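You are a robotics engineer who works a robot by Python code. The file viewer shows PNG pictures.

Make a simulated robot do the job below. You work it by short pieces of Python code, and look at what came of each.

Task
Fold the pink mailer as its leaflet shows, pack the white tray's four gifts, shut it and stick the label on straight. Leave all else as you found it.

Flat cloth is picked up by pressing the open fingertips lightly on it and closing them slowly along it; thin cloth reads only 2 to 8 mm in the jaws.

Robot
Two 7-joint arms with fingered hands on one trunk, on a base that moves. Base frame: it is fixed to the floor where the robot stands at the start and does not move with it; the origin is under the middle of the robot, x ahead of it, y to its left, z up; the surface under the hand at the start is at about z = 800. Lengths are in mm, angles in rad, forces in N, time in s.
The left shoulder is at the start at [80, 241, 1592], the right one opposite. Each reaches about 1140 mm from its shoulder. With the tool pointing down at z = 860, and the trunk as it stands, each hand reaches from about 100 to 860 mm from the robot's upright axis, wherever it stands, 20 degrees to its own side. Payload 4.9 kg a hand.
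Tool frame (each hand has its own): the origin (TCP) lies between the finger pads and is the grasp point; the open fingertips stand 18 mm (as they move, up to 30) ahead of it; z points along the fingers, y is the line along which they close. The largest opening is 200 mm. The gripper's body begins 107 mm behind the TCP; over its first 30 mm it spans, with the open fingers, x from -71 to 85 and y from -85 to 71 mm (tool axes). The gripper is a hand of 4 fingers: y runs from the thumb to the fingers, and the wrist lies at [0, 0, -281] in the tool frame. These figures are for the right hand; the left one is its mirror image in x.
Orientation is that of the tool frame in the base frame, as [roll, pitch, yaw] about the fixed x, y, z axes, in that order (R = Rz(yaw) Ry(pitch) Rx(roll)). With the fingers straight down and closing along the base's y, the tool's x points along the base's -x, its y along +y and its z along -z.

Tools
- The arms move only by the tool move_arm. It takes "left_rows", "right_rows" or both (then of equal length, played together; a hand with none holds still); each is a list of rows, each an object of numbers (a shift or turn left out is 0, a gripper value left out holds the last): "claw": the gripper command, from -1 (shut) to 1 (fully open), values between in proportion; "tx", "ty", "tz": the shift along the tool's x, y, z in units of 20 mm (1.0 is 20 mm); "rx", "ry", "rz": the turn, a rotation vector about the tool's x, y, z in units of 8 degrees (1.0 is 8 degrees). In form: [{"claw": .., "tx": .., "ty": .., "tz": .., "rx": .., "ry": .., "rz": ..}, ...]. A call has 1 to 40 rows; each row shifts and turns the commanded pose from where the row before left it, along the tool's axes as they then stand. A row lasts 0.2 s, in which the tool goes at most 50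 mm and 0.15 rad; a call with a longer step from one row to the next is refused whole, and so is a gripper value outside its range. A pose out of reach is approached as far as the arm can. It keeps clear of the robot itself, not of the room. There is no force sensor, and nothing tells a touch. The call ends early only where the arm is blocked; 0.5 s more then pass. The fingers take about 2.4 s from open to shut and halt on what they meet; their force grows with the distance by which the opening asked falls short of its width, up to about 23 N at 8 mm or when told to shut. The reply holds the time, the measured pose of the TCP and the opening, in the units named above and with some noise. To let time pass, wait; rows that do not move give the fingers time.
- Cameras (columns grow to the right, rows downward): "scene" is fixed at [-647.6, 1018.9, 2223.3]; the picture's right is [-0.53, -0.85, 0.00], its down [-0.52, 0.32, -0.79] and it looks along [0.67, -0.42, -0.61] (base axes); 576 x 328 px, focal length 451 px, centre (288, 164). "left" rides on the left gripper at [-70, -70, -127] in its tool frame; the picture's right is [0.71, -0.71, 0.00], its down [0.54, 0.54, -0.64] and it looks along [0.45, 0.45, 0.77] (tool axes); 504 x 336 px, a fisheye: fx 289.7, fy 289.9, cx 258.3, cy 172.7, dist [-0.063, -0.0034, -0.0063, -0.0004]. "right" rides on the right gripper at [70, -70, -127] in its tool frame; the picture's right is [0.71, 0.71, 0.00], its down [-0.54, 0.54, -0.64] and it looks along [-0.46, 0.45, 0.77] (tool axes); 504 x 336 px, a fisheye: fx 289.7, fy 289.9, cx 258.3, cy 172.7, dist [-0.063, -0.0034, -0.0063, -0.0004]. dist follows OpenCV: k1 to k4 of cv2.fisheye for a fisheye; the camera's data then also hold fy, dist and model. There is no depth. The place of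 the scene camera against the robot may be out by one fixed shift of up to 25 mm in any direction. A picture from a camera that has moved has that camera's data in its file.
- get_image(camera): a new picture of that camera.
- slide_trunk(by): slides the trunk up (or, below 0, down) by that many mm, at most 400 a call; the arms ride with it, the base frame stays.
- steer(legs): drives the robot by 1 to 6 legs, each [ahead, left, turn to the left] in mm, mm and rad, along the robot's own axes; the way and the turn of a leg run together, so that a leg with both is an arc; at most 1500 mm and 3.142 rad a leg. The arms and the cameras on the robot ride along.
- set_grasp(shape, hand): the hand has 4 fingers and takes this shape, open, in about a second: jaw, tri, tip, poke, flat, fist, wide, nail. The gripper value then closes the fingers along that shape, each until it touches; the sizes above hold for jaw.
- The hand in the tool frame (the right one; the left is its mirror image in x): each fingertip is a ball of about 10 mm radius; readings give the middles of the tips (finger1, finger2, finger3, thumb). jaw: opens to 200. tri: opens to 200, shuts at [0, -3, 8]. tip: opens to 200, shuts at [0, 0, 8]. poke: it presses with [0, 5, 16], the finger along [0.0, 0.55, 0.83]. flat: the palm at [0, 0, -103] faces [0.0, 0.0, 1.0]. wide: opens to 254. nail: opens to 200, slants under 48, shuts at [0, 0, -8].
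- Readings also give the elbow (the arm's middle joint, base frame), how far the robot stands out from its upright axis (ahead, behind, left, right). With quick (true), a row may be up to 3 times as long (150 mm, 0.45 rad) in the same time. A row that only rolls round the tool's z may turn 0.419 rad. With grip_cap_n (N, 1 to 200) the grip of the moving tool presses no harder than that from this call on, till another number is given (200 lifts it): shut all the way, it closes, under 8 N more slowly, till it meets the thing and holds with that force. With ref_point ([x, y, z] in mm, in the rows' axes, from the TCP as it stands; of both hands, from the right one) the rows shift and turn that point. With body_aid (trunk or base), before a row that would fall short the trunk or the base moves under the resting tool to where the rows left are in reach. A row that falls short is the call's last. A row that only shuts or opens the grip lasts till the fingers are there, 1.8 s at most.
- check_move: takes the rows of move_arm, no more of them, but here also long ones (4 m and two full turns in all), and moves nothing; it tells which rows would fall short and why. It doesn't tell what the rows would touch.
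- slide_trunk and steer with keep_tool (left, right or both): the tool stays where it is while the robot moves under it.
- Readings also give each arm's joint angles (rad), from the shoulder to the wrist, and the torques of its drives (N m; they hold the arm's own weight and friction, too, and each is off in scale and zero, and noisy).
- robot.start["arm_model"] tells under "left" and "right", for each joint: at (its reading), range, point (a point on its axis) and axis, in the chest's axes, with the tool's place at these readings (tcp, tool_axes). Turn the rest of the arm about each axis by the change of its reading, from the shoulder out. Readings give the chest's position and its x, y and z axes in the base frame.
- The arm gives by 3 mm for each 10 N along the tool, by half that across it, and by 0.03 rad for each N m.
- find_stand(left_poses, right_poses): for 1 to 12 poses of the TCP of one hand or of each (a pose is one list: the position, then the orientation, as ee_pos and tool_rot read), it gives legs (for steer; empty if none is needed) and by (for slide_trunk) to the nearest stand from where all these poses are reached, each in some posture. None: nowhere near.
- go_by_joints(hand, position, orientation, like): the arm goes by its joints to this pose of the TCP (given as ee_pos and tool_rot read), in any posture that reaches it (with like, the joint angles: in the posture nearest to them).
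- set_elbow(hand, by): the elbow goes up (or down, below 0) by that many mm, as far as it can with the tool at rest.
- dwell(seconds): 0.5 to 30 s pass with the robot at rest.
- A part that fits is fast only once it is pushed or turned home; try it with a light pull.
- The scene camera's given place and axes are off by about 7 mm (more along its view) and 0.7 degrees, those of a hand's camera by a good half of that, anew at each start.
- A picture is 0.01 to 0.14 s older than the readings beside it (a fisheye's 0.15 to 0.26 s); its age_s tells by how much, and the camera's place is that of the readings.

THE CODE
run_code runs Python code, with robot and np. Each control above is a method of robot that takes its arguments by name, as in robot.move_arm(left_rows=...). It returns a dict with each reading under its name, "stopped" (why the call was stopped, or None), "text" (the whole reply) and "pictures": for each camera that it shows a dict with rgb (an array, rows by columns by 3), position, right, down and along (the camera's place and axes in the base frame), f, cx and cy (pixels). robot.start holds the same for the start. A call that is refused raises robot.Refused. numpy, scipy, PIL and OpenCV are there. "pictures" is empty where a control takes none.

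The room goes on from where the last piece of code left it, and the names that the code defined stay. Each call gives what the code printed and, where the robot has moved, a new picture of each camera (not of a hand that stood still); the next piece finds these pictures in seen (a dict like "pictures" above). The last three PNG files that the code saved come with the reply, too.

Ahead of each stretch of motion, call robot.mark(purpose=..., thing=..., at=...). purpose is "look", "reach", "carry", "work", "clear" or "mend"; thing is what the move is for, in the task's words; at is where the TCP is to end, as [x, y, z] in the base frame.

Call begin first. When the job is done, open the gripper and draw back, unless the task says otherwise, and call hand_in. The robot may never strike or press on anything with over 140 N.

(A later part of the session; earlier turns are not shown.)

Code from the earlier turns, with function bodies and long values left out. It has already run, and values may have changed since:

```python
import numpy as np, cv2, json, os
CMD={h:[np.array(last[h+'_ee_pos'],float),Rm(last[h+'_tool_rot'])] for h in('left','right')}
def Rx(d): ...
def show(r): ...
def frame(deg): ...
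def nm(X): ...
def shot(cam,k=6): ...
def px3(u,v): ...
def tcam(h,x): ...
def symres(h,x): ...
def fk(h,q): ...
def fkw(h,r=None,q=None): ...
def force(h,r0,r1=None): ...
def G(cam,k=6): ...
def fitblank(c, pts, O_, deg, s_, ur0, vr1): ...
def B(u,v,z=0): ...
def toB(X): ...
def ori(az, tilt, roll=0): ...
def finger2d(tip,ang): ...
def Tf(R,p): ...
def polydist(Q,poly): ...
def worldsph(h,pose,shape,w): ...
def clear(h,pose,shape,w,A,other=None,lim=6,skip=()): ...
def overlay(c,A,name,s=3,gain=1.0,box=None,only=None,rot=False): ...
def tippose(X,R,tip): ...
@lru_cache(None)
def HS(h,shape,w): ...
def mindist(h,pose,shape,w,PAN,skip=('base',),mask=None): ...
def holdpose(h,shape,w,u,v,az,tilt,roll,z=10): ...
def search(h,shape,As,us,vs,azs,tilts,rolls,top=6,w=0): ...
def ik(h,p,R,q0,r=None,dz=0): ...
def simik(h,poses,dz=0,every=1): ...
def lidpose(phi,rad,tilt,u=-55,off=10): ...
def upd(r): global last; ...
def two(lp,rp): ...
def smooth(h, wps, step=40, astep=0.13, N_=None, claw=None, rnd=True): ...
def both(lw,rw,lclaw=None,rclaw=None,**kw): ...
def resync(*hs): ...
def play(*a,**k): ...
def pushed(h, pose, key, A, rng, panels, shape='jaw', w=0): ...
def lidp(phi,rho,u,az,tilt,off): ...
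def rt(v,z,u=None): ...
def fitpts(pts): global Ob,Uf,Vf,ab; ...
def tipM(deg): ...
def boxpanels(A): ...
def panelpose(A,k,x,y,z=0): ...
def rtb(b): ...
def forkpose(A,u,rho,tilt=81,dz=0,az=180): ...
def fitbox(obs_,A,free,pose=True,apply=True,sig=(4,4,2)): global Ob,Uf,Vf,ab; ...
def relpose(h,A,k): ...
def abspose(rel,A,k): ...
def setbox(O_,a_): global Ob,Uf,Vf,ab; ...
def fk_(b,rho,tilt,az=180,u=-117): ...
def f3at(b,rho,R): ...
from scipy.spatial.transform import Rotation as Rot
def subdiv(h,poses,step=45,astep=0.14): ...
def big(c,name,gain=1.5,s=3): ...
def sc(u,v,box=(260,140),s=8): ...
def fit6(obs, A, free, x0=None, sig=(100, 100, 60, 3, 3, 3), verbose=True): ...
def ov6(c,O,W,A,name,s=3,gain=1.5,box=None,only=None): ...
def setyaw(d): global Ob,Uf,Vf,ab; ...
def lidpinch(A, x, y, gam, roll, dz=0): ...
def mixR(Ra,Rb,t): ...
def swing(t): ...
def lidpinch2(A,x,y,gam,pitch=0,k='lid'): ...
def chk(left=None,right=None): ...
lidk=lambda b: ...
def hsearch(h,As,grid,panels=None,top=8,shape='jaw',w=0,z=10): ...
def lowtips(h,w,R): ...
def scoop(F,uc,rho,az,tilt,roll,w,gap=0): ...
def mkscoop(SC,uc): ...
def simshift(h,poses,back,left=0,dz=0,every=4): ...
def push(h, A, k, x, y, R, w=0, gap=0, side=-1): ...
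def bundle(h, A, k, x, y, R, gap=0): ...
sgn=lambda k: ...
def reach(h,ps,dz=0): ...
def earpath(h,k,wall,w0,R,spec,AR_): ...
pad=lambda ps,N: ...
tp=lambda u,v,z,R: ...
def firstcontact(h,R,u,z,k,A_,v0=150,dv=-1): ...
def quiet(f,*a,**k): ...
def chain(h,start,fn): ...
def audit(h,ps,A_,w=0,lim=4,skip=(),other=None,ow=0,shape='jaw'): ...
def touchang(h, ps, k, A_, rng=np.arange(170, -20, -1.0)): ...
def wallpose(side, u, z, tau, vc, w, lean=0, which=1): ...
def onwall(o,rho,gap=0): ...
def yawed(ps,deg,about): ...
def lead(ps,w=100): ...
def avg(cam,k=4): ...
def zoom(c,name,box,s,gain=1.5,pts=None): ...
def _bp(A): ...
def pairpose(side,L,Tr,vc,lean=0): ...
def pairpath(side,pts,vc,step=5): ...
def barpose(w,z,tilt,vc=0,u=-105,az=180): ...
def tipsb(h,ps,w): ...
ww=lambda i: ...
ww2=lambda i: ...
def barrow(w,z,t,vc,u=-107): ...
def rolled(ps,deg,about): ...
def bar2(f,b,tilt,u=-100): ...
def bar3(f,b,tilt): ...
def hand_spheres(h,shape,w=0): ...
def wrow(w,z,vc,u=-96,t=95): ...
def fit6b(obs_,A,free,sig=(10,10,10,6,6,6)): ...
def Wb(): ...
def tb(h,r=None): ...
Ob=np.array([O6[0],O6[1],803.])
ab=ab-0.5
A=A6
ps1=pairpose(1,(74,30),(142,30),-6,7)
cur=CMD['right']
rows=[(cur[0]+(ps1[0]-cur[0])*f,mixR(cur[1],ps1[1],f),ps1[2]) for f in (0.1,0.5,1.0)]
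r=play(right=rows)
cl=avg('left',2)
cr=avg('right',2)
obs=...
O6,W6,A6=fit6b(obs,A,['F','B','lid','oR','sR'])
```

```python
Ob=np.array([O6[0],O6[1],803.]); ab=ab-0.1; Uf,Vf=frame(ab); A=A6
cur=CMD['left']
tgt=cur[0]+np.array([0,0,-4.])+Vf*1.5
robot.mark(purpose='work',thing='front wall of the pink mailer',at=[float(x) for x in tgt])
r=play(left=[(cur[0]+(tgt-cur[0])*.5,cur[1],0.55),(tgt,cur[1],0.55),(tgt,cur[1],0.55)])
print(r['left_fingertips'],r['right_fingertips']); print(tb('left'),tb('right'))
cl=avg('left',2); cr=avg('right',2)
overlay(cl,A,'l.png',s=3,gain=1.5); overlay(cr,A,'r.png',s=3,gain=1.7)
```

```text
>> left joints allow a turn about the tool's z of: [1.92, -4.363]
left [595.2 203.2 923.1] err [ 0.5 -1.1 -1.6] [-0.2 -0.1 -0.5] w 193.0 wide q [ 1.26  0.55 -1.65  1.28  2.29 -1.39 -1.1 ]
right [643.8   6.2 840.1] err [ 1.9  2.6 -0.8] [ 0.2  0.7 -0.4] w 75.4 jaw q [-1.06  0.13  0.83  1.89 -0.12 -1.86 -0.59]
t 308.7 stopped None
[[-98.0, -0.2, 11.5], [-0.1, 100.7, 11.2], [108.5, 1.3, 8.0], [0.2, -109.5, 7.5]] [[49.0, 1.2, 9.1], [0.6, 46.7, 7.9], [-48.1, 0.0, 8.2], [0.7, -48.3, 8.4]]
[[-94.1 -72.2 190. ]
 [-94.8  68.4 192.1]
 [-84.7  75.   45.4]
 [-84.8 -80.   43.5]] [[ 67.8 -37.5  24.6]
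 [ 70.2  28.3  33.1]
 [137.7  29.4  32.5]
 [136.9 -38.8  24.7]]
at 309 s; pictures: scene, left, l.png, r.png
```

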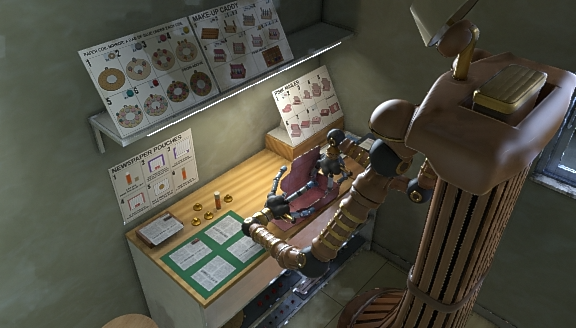

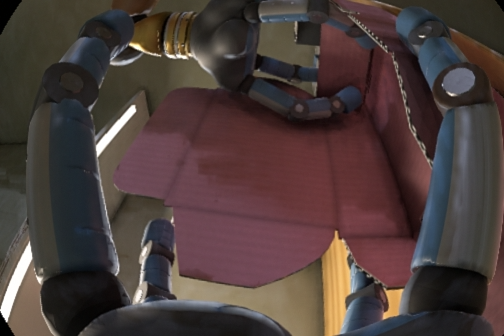

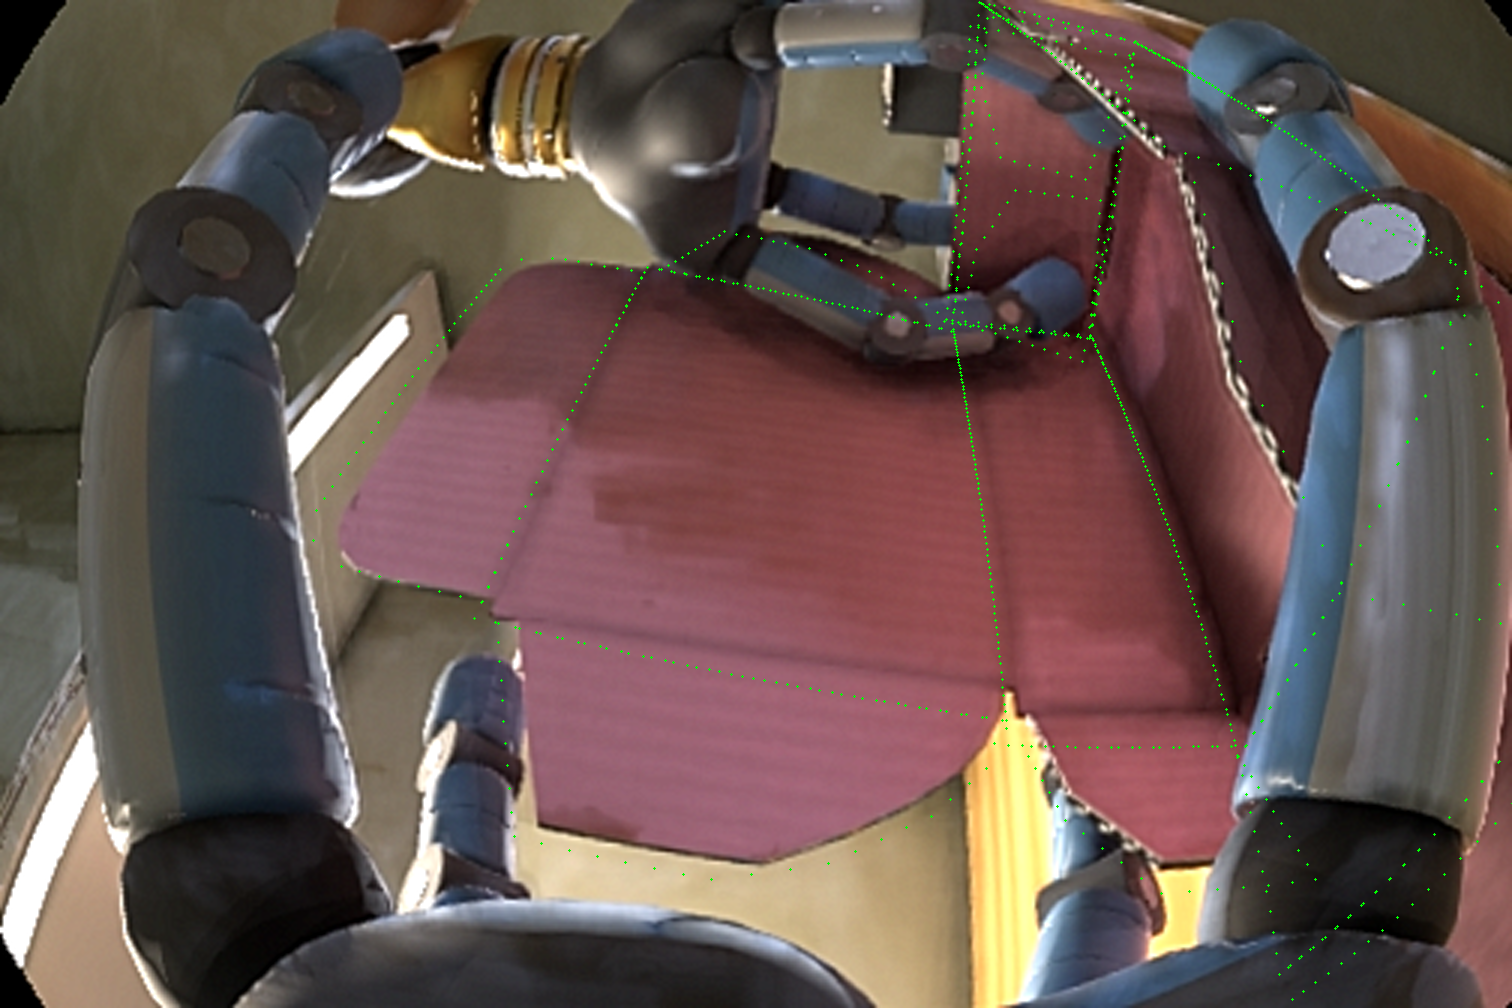

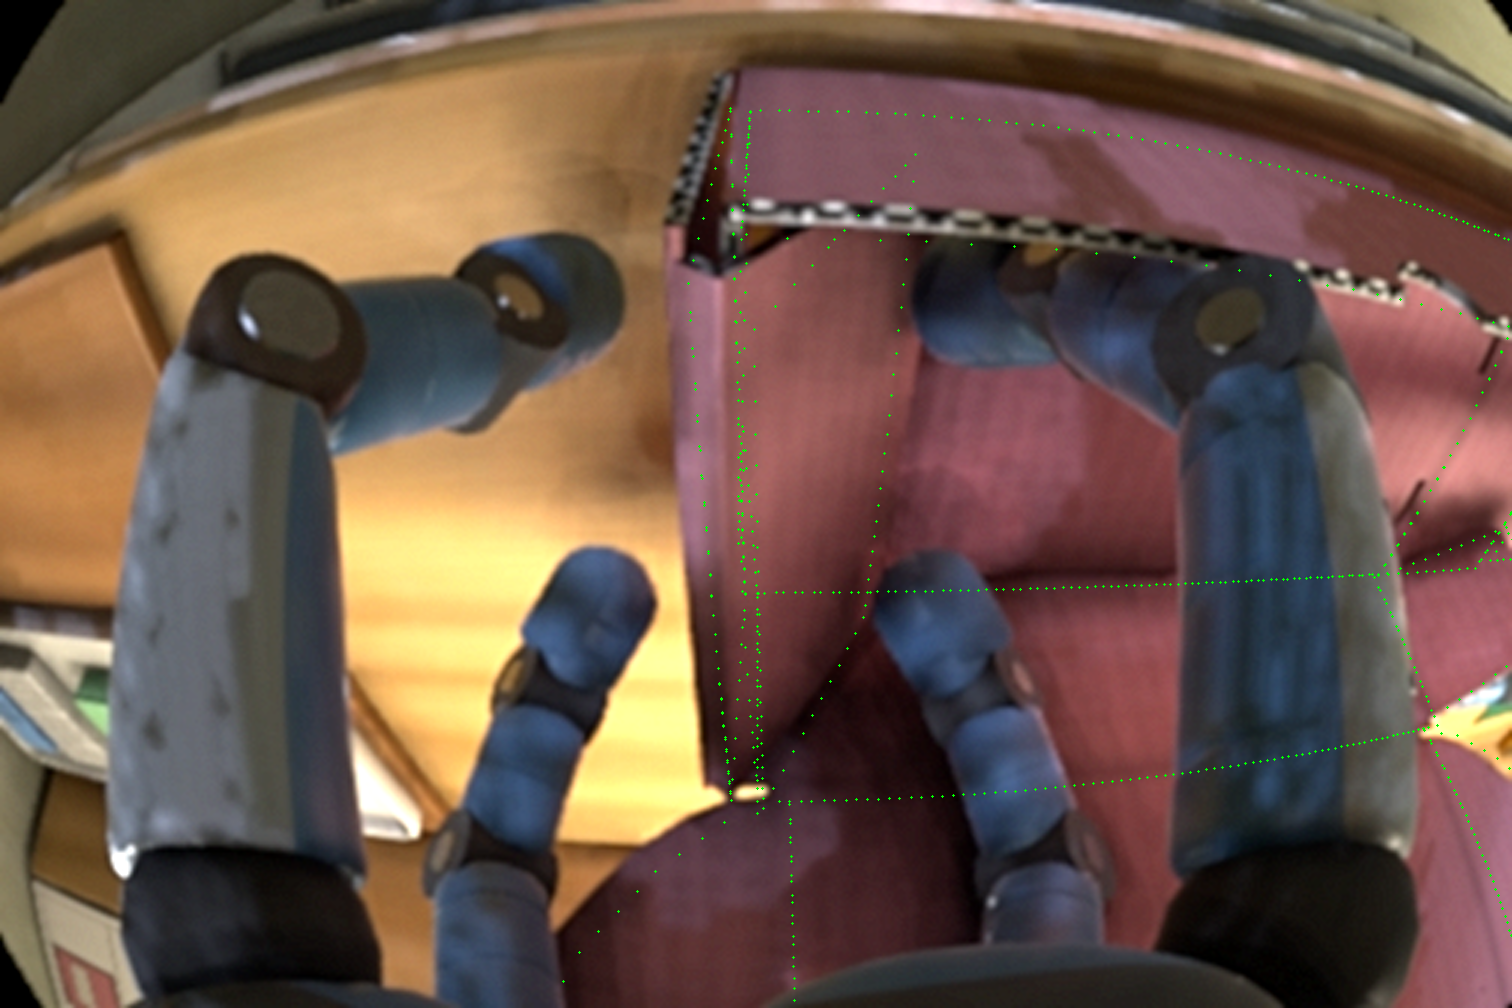

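```python
obs=[(cr,('F',-106,0),(741,72)),(cr,('F',-106,63.5),(742,224)),(cr,('lid',-98.5,0),(1419,733)),
     (cr,('sR',64,8.5),(722,275)),(cr,('sR',-64,8.5),(735,790)),(cr,('oR',68,62.5),(675,226)),(cr,('base',-102.4,21.5),(1421,483)),(cr,('base',-102.4,-21.5),(1483,372)),
     (cl,('lid',-98.5,0),(1007,690)),(cl,('lid',-98.5,130),(492,614)),(cl,('B',106,0),(1090,335)),(cl,('B',-106,0),(1243,715)),(cl,('F',106,63.5),(1178,163)),(cl,('F',-106,63.5),(995,5))]
O6,W6,A6=fit6b(obs,A,['F','B','lid','oR','sR'])
ov6(cr,O6,W6,A6,'r.png',gain=1.8)
```

```text
d [ 2.5 -2.6 -2.4  1.3  0.9 -0.8] {'F': 89.3, 'B': 91.1, 'lid': 4.1, 'oR': 87.6, 'sR': 52.5} rms 1.93 [0.2, 1.8, -2.5, -0.3, 0.3, -2.0, -0.0, -0.5, 0.7, 0.8, -0.8, -0.7, -0.6, -2.4, -3.2, -1.2, -0.7, 2.2, -2.7, 0.5, 3.3, -3.5, -3.0, 4.6, -1.7, 0.3, -1.1, -0.4]
at 309 s; pictures: r.png
```

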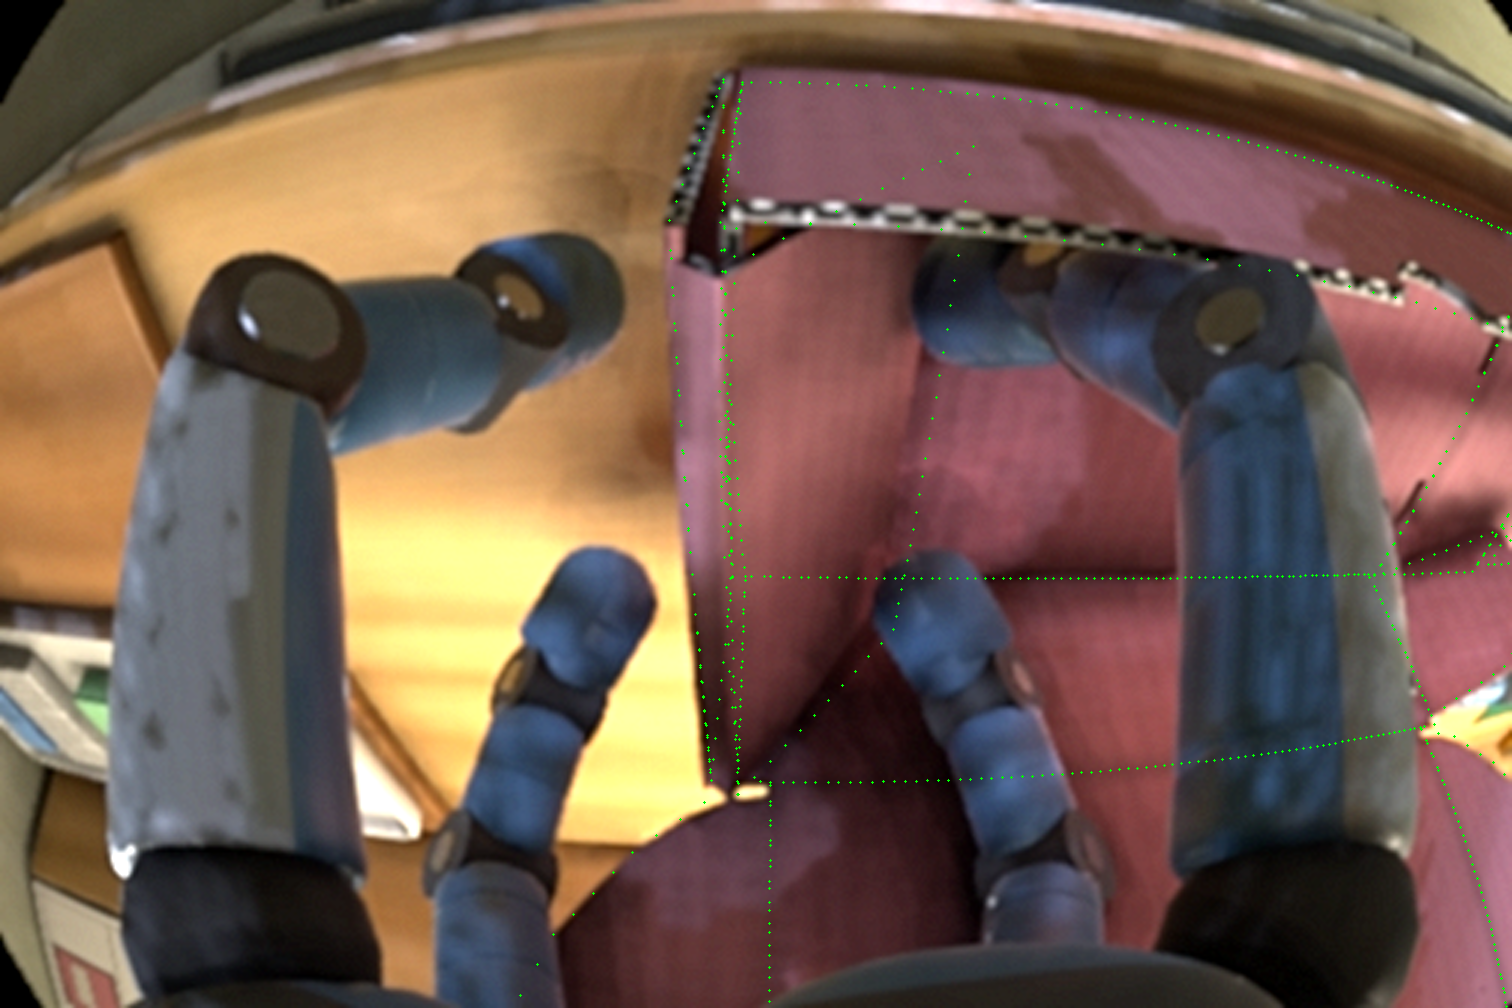

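```python
Ob=np.array([O6[0],O6[1],803.]); ab=ab-0.8; Uf,Vf=frame(ab); A=A6; A['sR']=62; A['iR']=92
print(tb('right'))
keys=[((71,25),(135,27)),((76,22),(133,24.5)),((81,20),(131,23)),((85,19.5),(129,22.5)),((89,19),(127,22))]
ps=[pairpose(1,a,b,-4,7) for a,b in keys]
print([round((p[2]+1)*100) for p in ps])
robot.mark(purpose='work',thing='right inner wall of the pink mailer',at=[float(x) for x in ps[-1][0]])
r=play(right=ps+[ps[-1]])
print(r['left_fingertips'],r['right_fingertips']); print(tb('left'),tb('right'))
cl=avg('left',2); cr=avg('right',2)
overlay(cl,None,'l.png',s=3,gain=1.5); overlay(cr,A,'r.png',s=3,gain=1.7)
```

```text
[[ 65.7 -34.   24.6]
 [ 67.3  31.9  33.1]
 [134.7  33.9  32.5]
 [134.9 -34.4  24.7]]
[71, 61, 51, 42, 34]
  >> right joints allow a turn about the tool's z of: [4.887, -2.443]
left [595.5 203.2 923.2] err [ 0.8 -1.1 -1.5] [-0.2 -0.2 -0.1] w 196.8 wide q [ 1.27  0.54 -1.65  1.28  2.29 -1.38 -1.11]
right [6.427e+02 2.000e-01 8.289e+02] err [ 1.3  1.1 -2.5] [ 0.2  0.1 -0.4] w 60.9 jaw q [-1.08  0.12  0.8   1.86 -0.2  -1.84 -0.55]
t 310.9 stopped None
[[-100.0, 0.1, 10.9], [0.2, 102.5, 9.5], [109.9, 1.9, 6.8], [0.2, -109.5, 7.5]] [[36.6, 1.0, 6.2], [0.1, 34.4, 6.9], [-33.0, 0.0, 6.2], [-0.9, -35.7, 6.0]]
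[[ -95.8  -71.9  191.5]
 [-100.6   71.2  193.3]
 [ -89.9   78.3   45. ]
 [ -85.5  -78.    43.5]] [[ 80.4 -27.4  14.7]
 [ 83.   21.7  20.2]
 [130.5  19.9  24.3]
 [132.7 -27.8  18.9]]
at 312 s; pictures: scene, right, l.png, r.png
```

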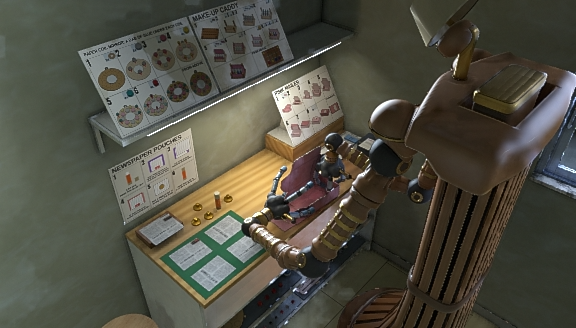

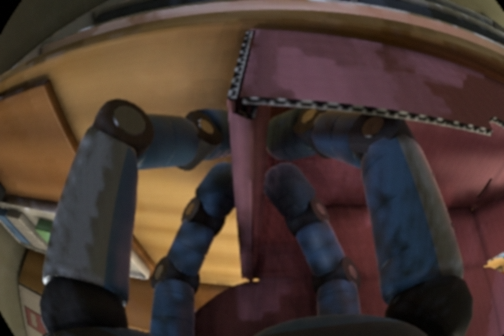

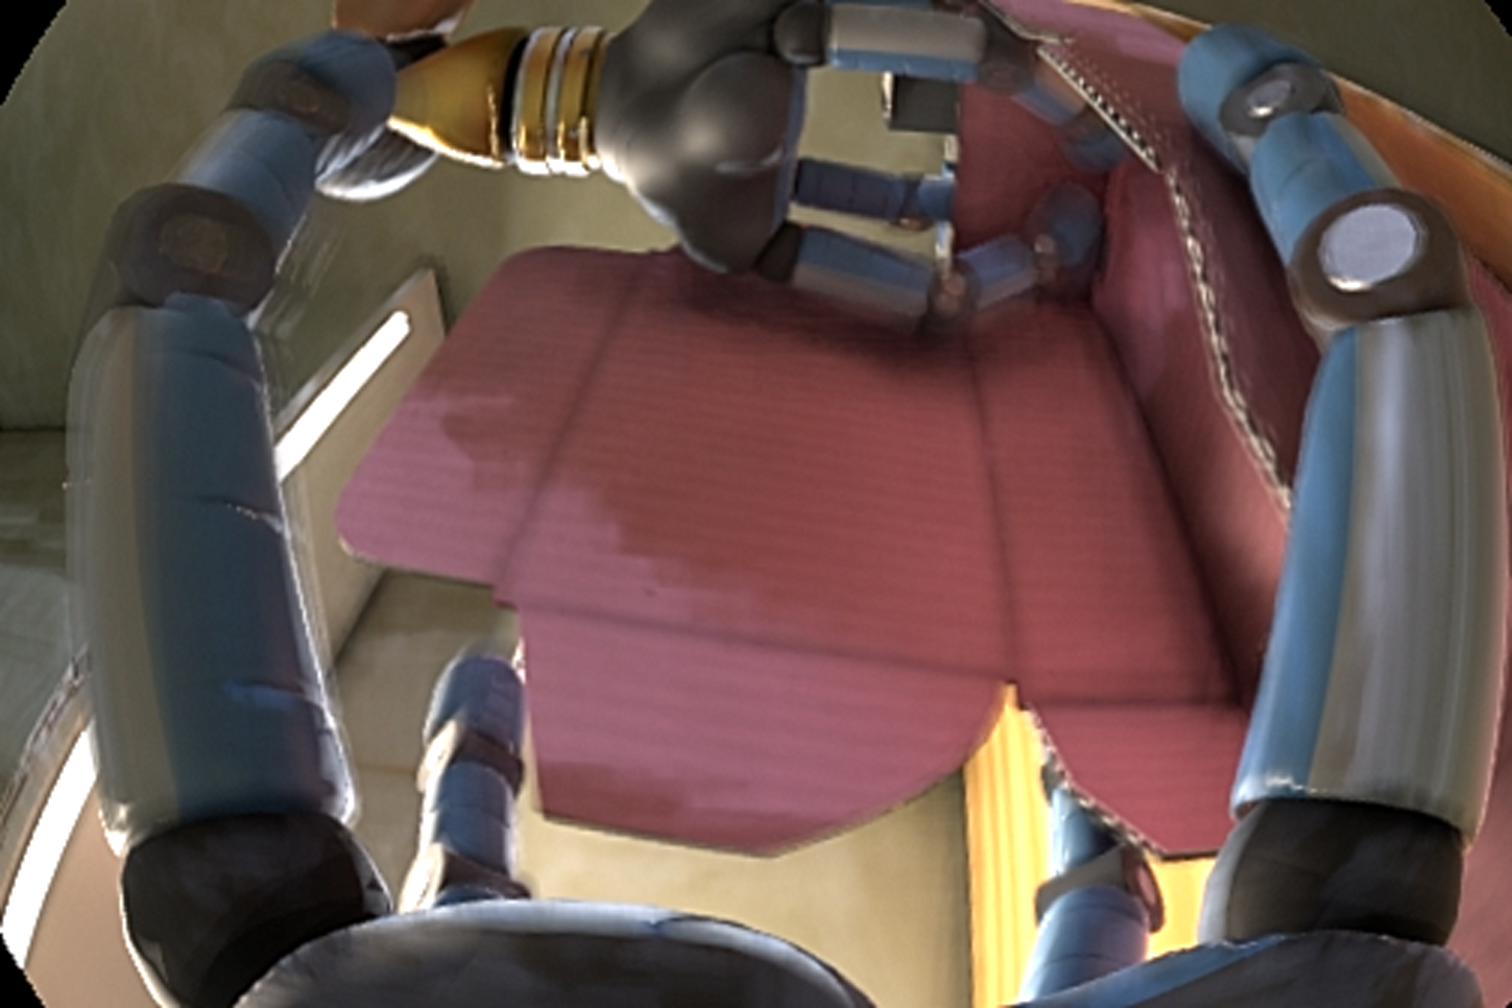

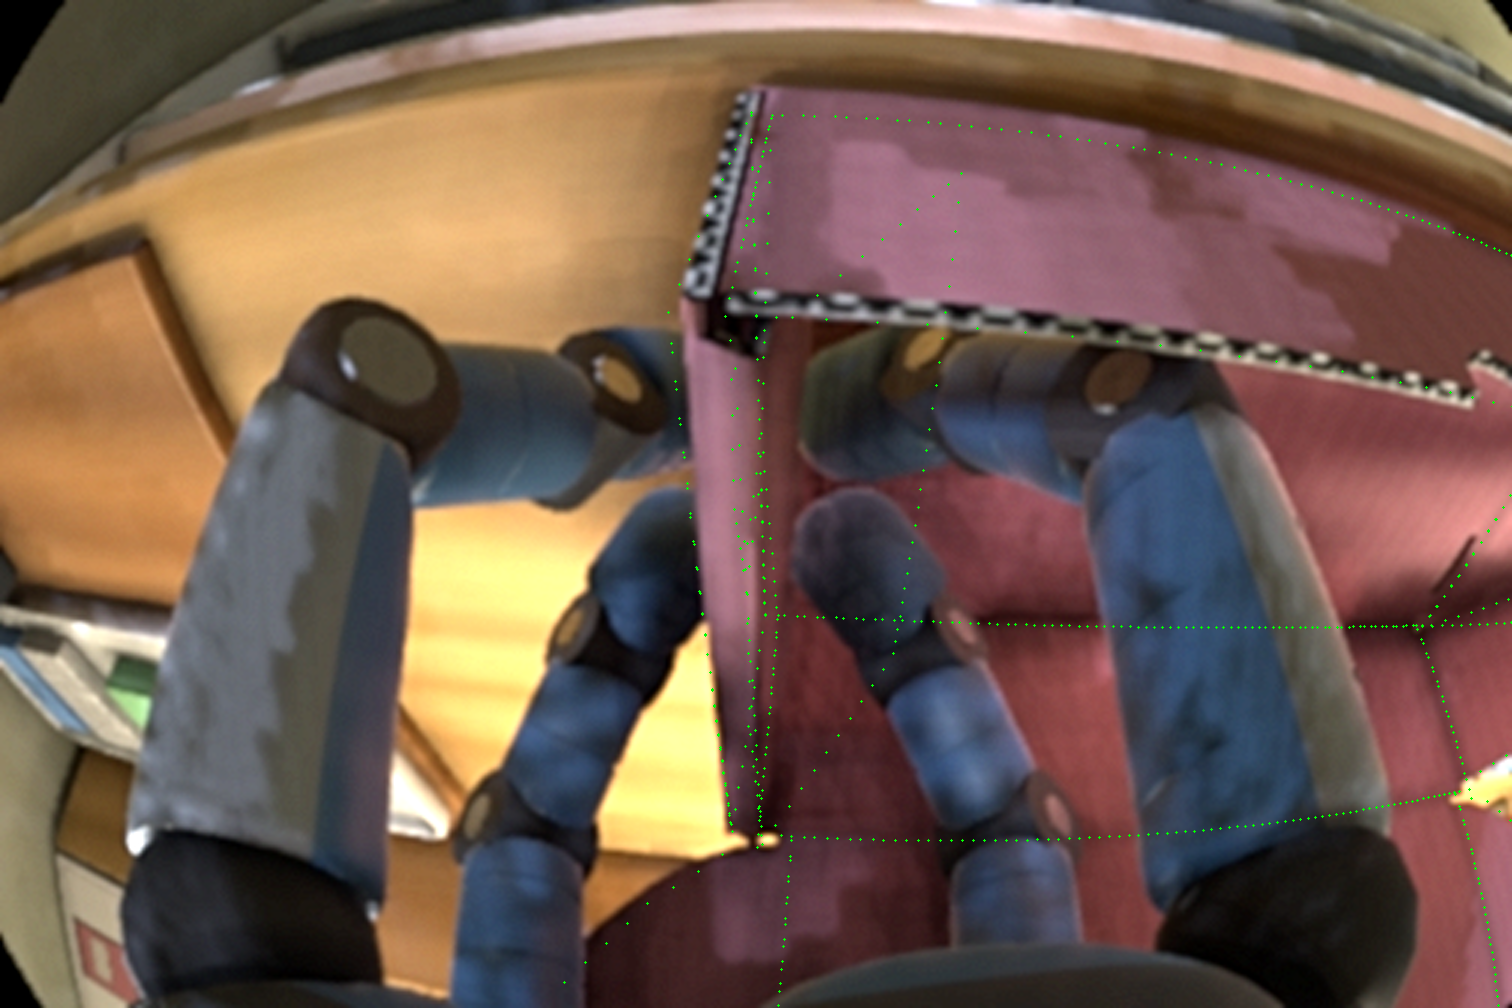

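```python
r=robot.dwell(seconds=0.5); upd(r); show(r); print(r['text'][:300])
print(r['left_fingertips'],r['right_fingertips']); print(tb('left'),tb('right'))
cl=avg('left',2); cr=avg('right',2)
zoom(cl,'l.png',(290,0,410,140),8,1.8); overlay(cr,None,'r.png',s=3,gain=1.9)
```

```text
left [595.7 202.3 922.7] err [ 1. -2. -2.] [-0.1  0.1 -0.1] w 197.4 wide q [ 1.27  0.55 -1.65  1.28  2.29 -1.38 -1.1 ]
right [6.429e+02 5.000e-01 8.287e+02] err [ 1.5  1.4 -2.7] [ 0.  -0.1 -0.2] w 35.7 jaw q [-1.08  0.12  0.8   1.86 -0.21 -1.84 -0.55]
t 312.6 stopped None
time: 312.6
left_ee_pos: [595.7, 202.3, 922.7]
left_tool_rot: [1.446, 0.783, 0.175]
left_grip_width: 197.4
left_shape: wide
left_fingertips: [[-105.0, 0.3, 8.5], [0.7, 107.3, 9.8], [111.0, -0.4, 7.5], [-0.1, -107.5, 7.7]]
left_joint angles: [1.269, 0.546, -1.653, 1.281, 2.29, -1.381, -1.1]
left_join
[[-105.0, 0.3, 8.5], [0.7, 107.3, 9.8], [111.0, -0.4, 7.5], [-0.1, -107.5, 7.7]] [[14.8, 1.4, 1.1], [1.1, 15.2, 0.7], [-15.9, -2.5, 2.0], [0.4, -17.3, 3.1]]
[[-97.3 -75.1 194.7]
 [-99.5  75.3 195.5]
 [-88.3  77.1  41.8]
 [-84.7 -77.1  44.8]] [[ 95.  -12.5  22.5]
 [ 95.    6.8  25.3]
 [119.5   6.1  25.9]
 [118.5 -15.5  22. ]]
at 313 s; pictures: scene, right, l.png, r.png
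```

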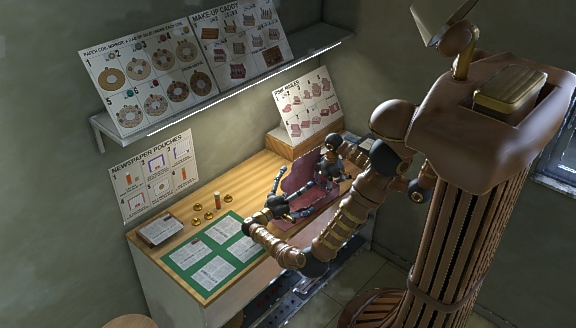

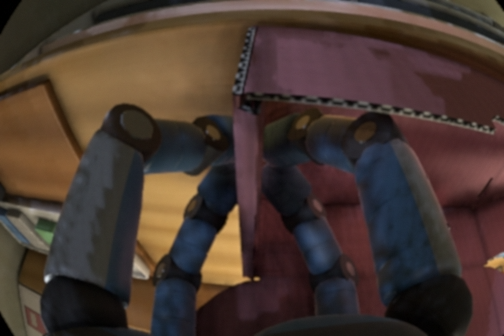

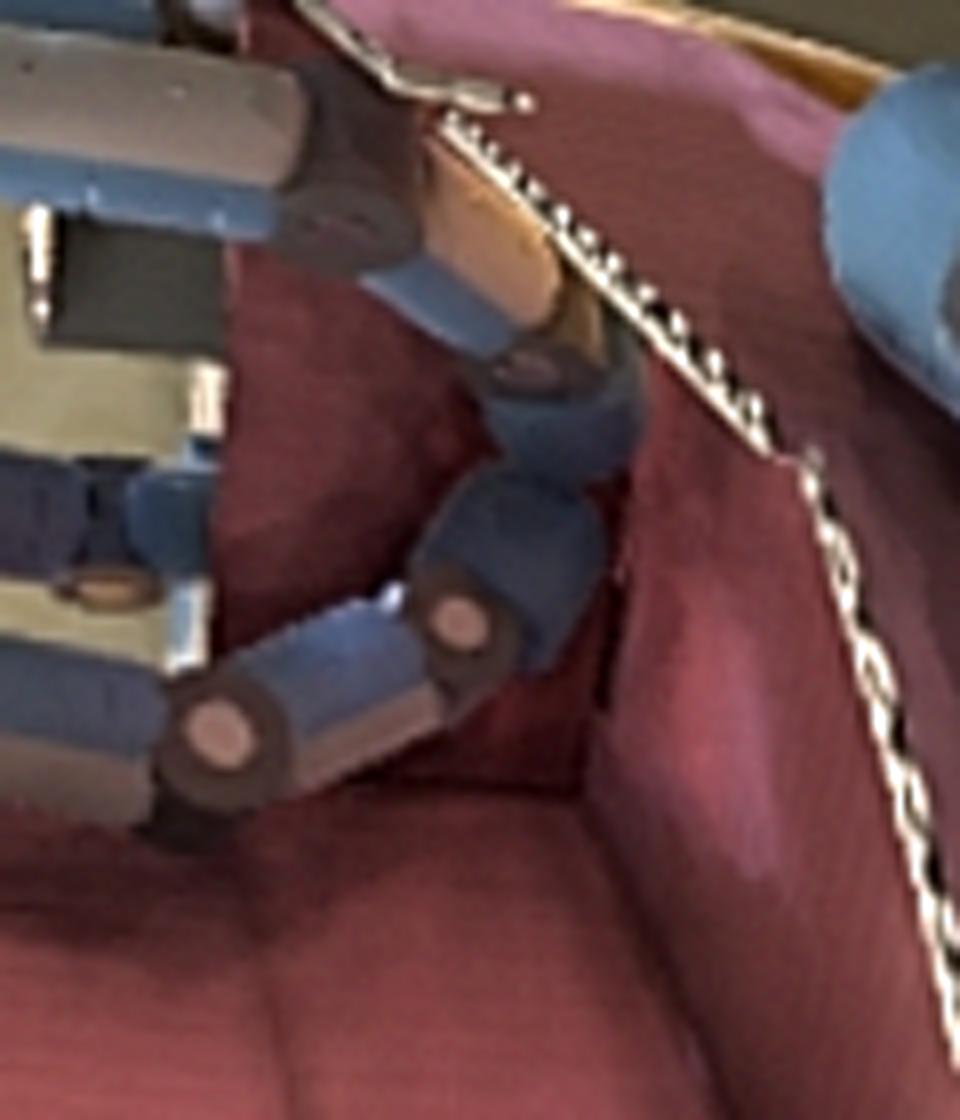

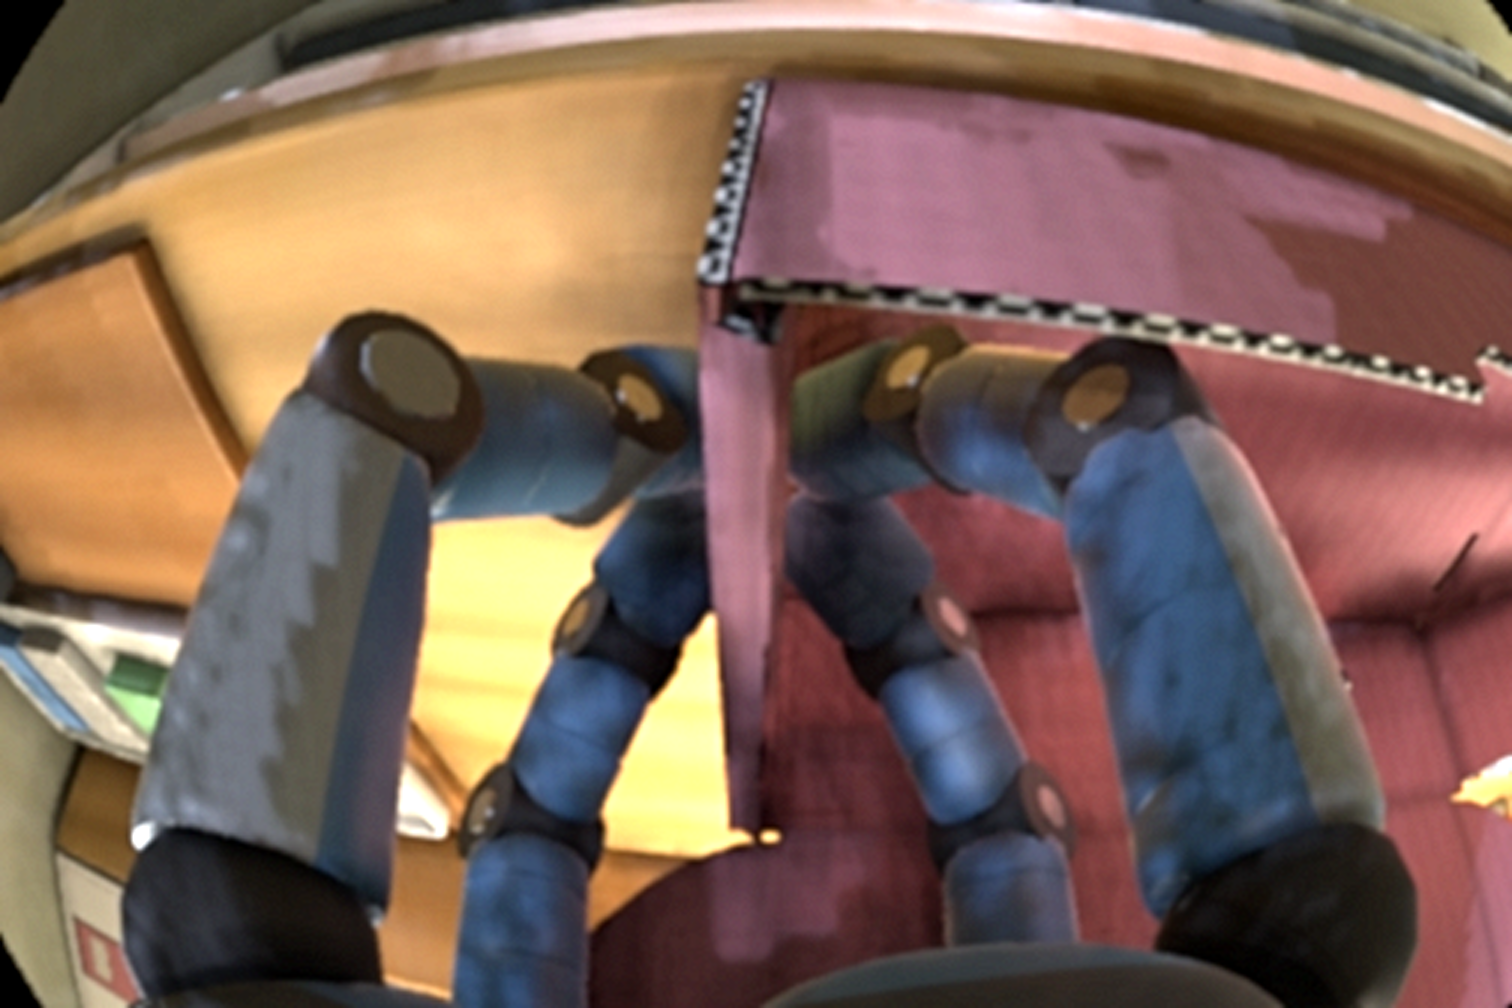

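```python
cur=CMD['right']; tgt=cur[0]+[0,0,-8.]
robot.mark(purpose='work',thing='right inner wall tabs of the pink mailer',at=[float(x) for x in tgt])
r=play(right=[(cur[0]+np.array([0,0,-d]),cur[1]) for d in (2.5,5,8)])
print(r['text'])
print(r['left_fingertips'],r['right_fingertips']); print(tb('left'),tb('right'))
cl=avg('left',2); cr=avg('right',2)
zoom(cl,'l.png',(290,0,410,140),8,1.8); overlay(cr,None,'r.png',s=3,gain=1.9)
```

```text
>> right joints allow a turn about the tool's z of: [4.887, -2.443]
left [595.8 202.2 922.7] err [ 1.1 -2.1 -2. ] [-0.1 -0.  -0.1] w 196.0 wide q [ 1.27  0.55 -1.65  1.28  2.29 -1.38 -1.1 ]
right [640.9  -1.  821.1] err [-0.5 -0.1 -2.3] [ 0.  -0.1 -0.3] w 35.1 jaw q [-1.08  0.11  0.8   1.85 -0.2  -1.82 -0.54]
t 313.7 stopped None
time: 313.7
left_ee_pos: [595.8, 202.2, 922.7]
left_tool_rot: [1.446, 0.781, 0.174]
left_grip_width: 196.0
left_shape: wide
left_fingertips: [[-104.7, 0.2, 8.7], [0.2, 105.6, 9.2], [110.2, 0.5, 7.1], [-0.1, -107.5, 7.7]]
left_joint angles: [1.269, 0.545, -1.651, 1.279, 2.29, -1.382, -1.103]
left_joint torques: [0.86, 15.06, 8.81, 11.89, 2.17, -0.58, 0.1]
left_elbow: [133.7, 433.9, 1051.5]
right_ee_pos: [640.9, -1.0, 821.1]
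right_tool_rot: [3.109, 0.143, 2.584]
right_grip_width: 35.1
right_shape: jaw
right_fingertips: [[17.8, 1.1, 3.0], [-0.7, 18.2, 3.1], [-18.0, -1.3, 3.9], [0.4, -20.0, 3.6]]
right_joint angles: [-1.084, 0.11, 0.799, 1.852, -0.197, -1.824, -0.539]
right_joint torques: [-0.07, 11.25, 2.72, 14.14, 0.02, 0.09, -0.53]
right_elbow: [249.7, -187.9, 995.8]
right joints allow a turn about the tool's z of: [4.887, -2.443]
trunk travel left (down, up): [-454.0, 386.0]
robot x, y, heading: [66.0, -44.8, 0.253]
stands out: [668.0, 300.0, 534.0, 345.0]
chest position: [69.6, -40.2, 1437.4]
chest axes: [[0.9682, 0.2503, -0.003], [-0.2503, 0.9682, -0.0013], [0.0026, 0.002, 1.0]]
[[-104.7, 0.2, 8.7], [0.2, 105.6, 9.2], [110.2, 0.5, 7.1], [-0.1, -107.5, 7.7]] [[17.8, 1.1, 3.0], [-0.7, 18.2, 3.1], [-18.0, -1.3, 3.9], [0.4, -20.0, 3.6]]
[[-97.  -75.1 194.3]
 [-99.8  73.6 194.8]
 [-88.6  77.4  43.1]
 [-84.7 -76.9  44.7]] [[ 94.2 -16.8  12.6]
 [ 95.3   8.2  15.7]
 [121.3   6.3  16.8]
 [121.4 -19.7  13.8]]
at 314 s; pictures: scene, right, l.png, r.png
```

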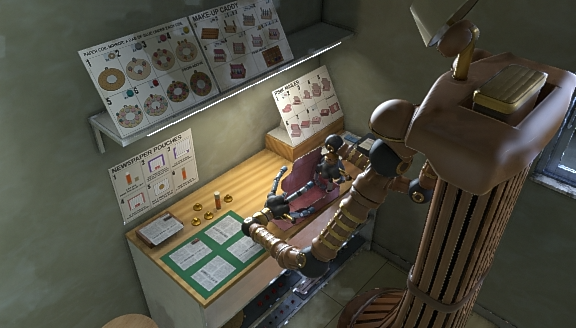

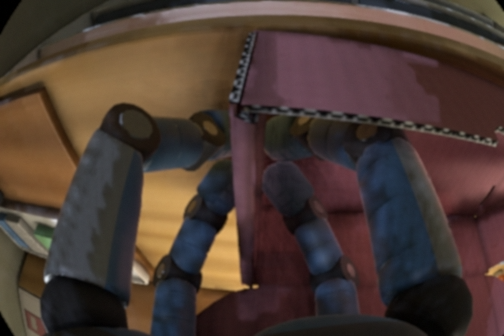

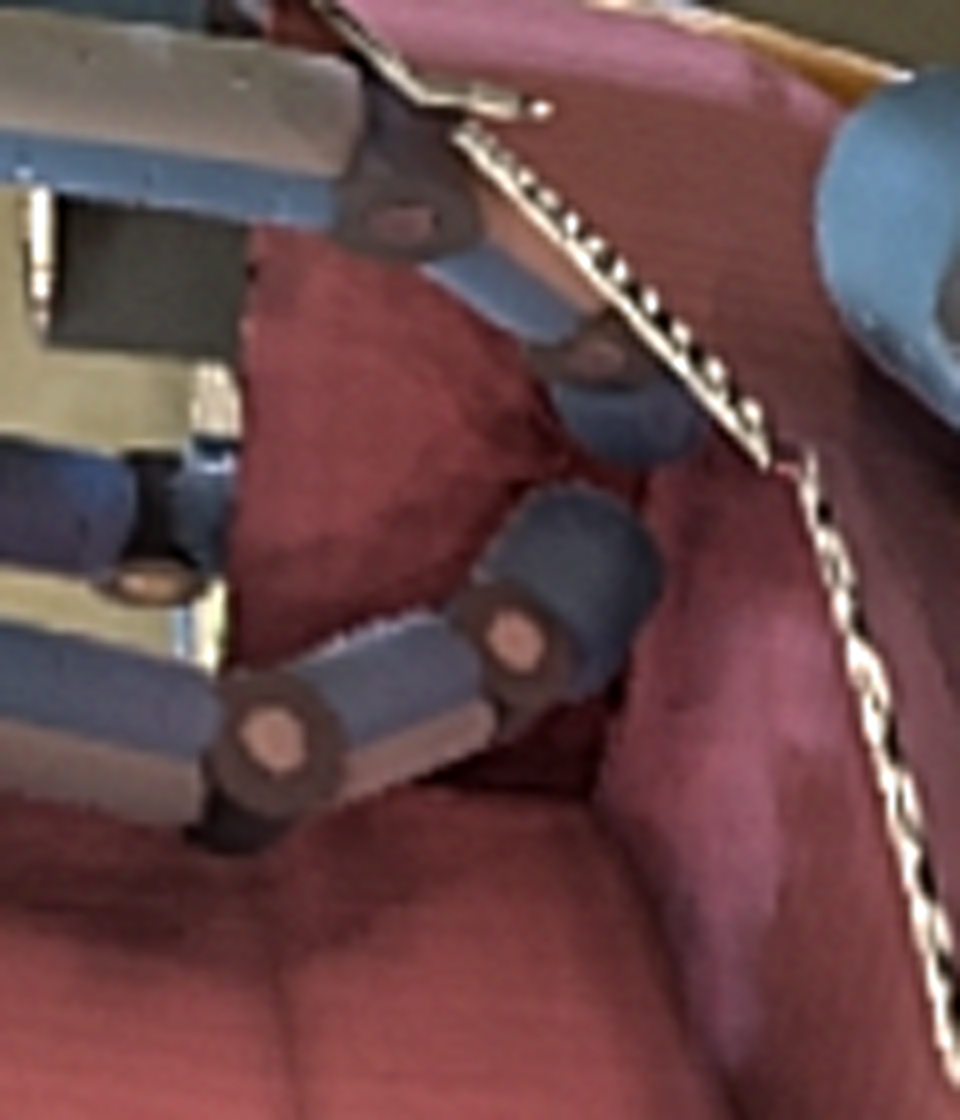

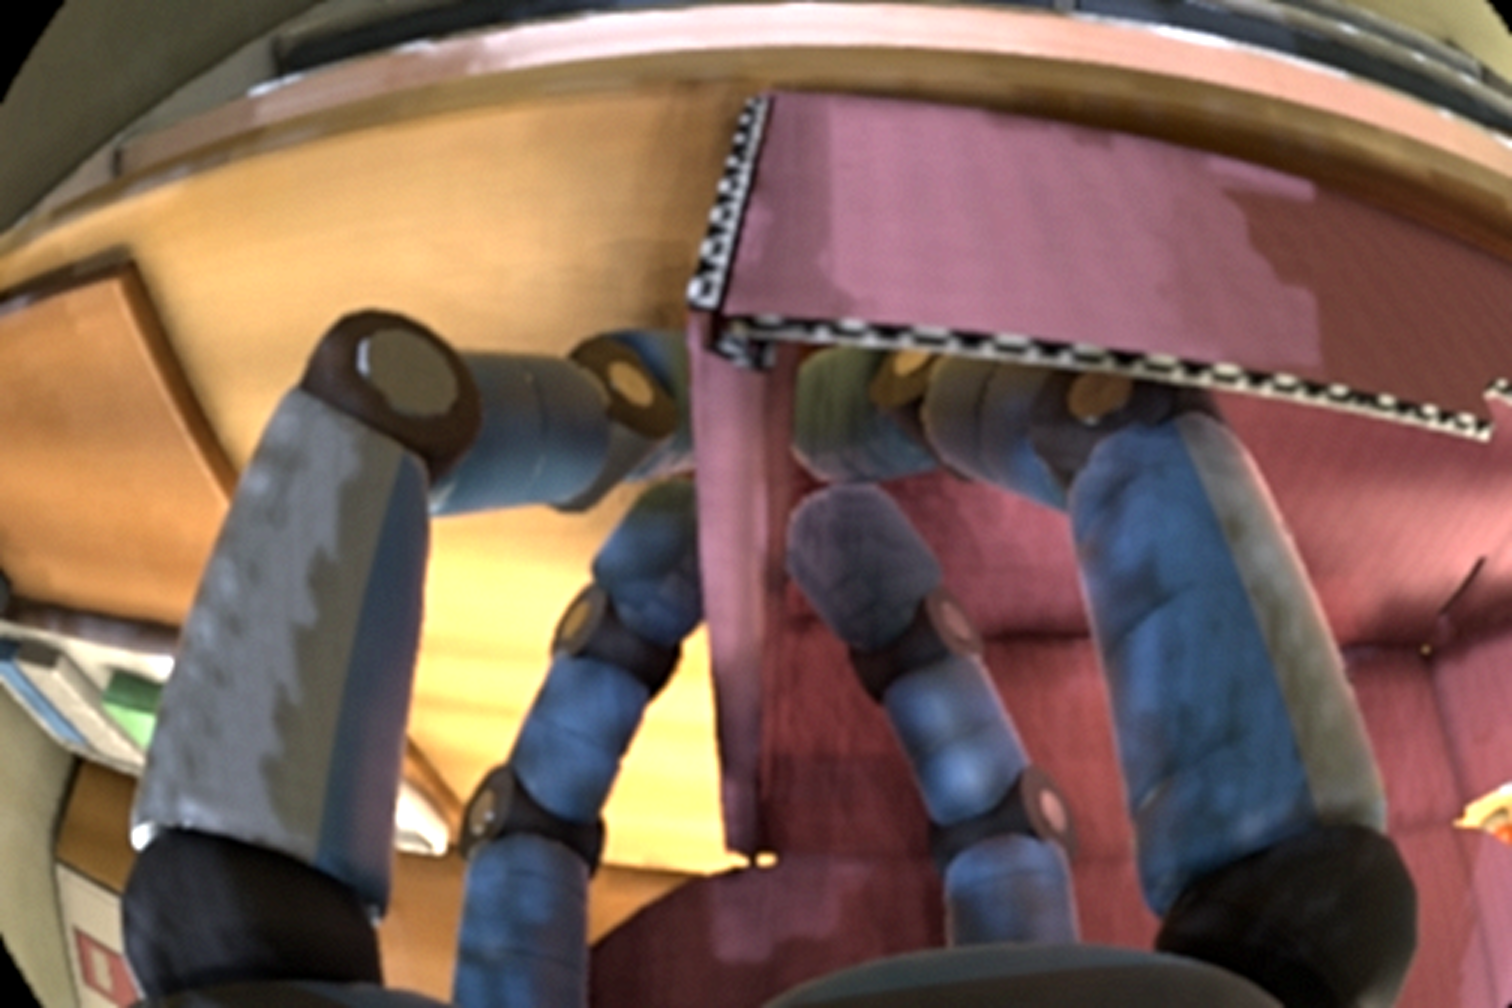

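```python
cur=CMD['right']
robot.mark(purpose='work',thing='right inner wall tabs of the pink mailer',at=[float(x) for x in cur[0]])
r=play(right=[(cur[0],cur[1],-1.0)])
print([l for l in r['text'].split('\n') if l.split(':')[0] not in robot.start], [k for k in r if k not in robot.start])
print(r['right_fingertips']); print(tb('right'))
cl=avg('left',2); cr=avg('right',2)
zoom(cl,'l.png',(290,0,410,140),8,1.8); overlay(cr,None,'r.png',s=3,gain=1.9)
```

```text
>> right joints allow a turn about the tool's z of: [4.887, -2.443]
left [595.9 202.7 922.8] err [ 1.2 -1.6 -1.9] [ 0.2 -0.1  0. ] w 196.9 wide q [ 1.27  0.55 -1.65  1.28  2.29 -1.38 -1.1 ]
right [642.   -1.3 819.9] err [ 0.6 -0.4 -3.5] [ 0.  -0.  -0.1] w 24.7 jaw q [-1.08  0.11  0.8   1.85 -0.2  -1.82 -0.55]
t 315.2 stopped None
["right joints allow a turn about the tool's z of: [4.887, -2.443]"] ["right joints allow a turn about the tool's z of"]
[[15.6, 1.7, 2.9], [2.2, 16.1, 3.2], [-14.3, -1.1, 2.3], [0.2, -13.3, 6.0]]
[[ 95.9 -13.9  11.9]
 [ 95.3   5.6  13.9]
 [118.9   4.8  16.6]
 [117.6 -13.5  10.5]]
at 315 s; pictures: scene, right, l.png, r.png
```

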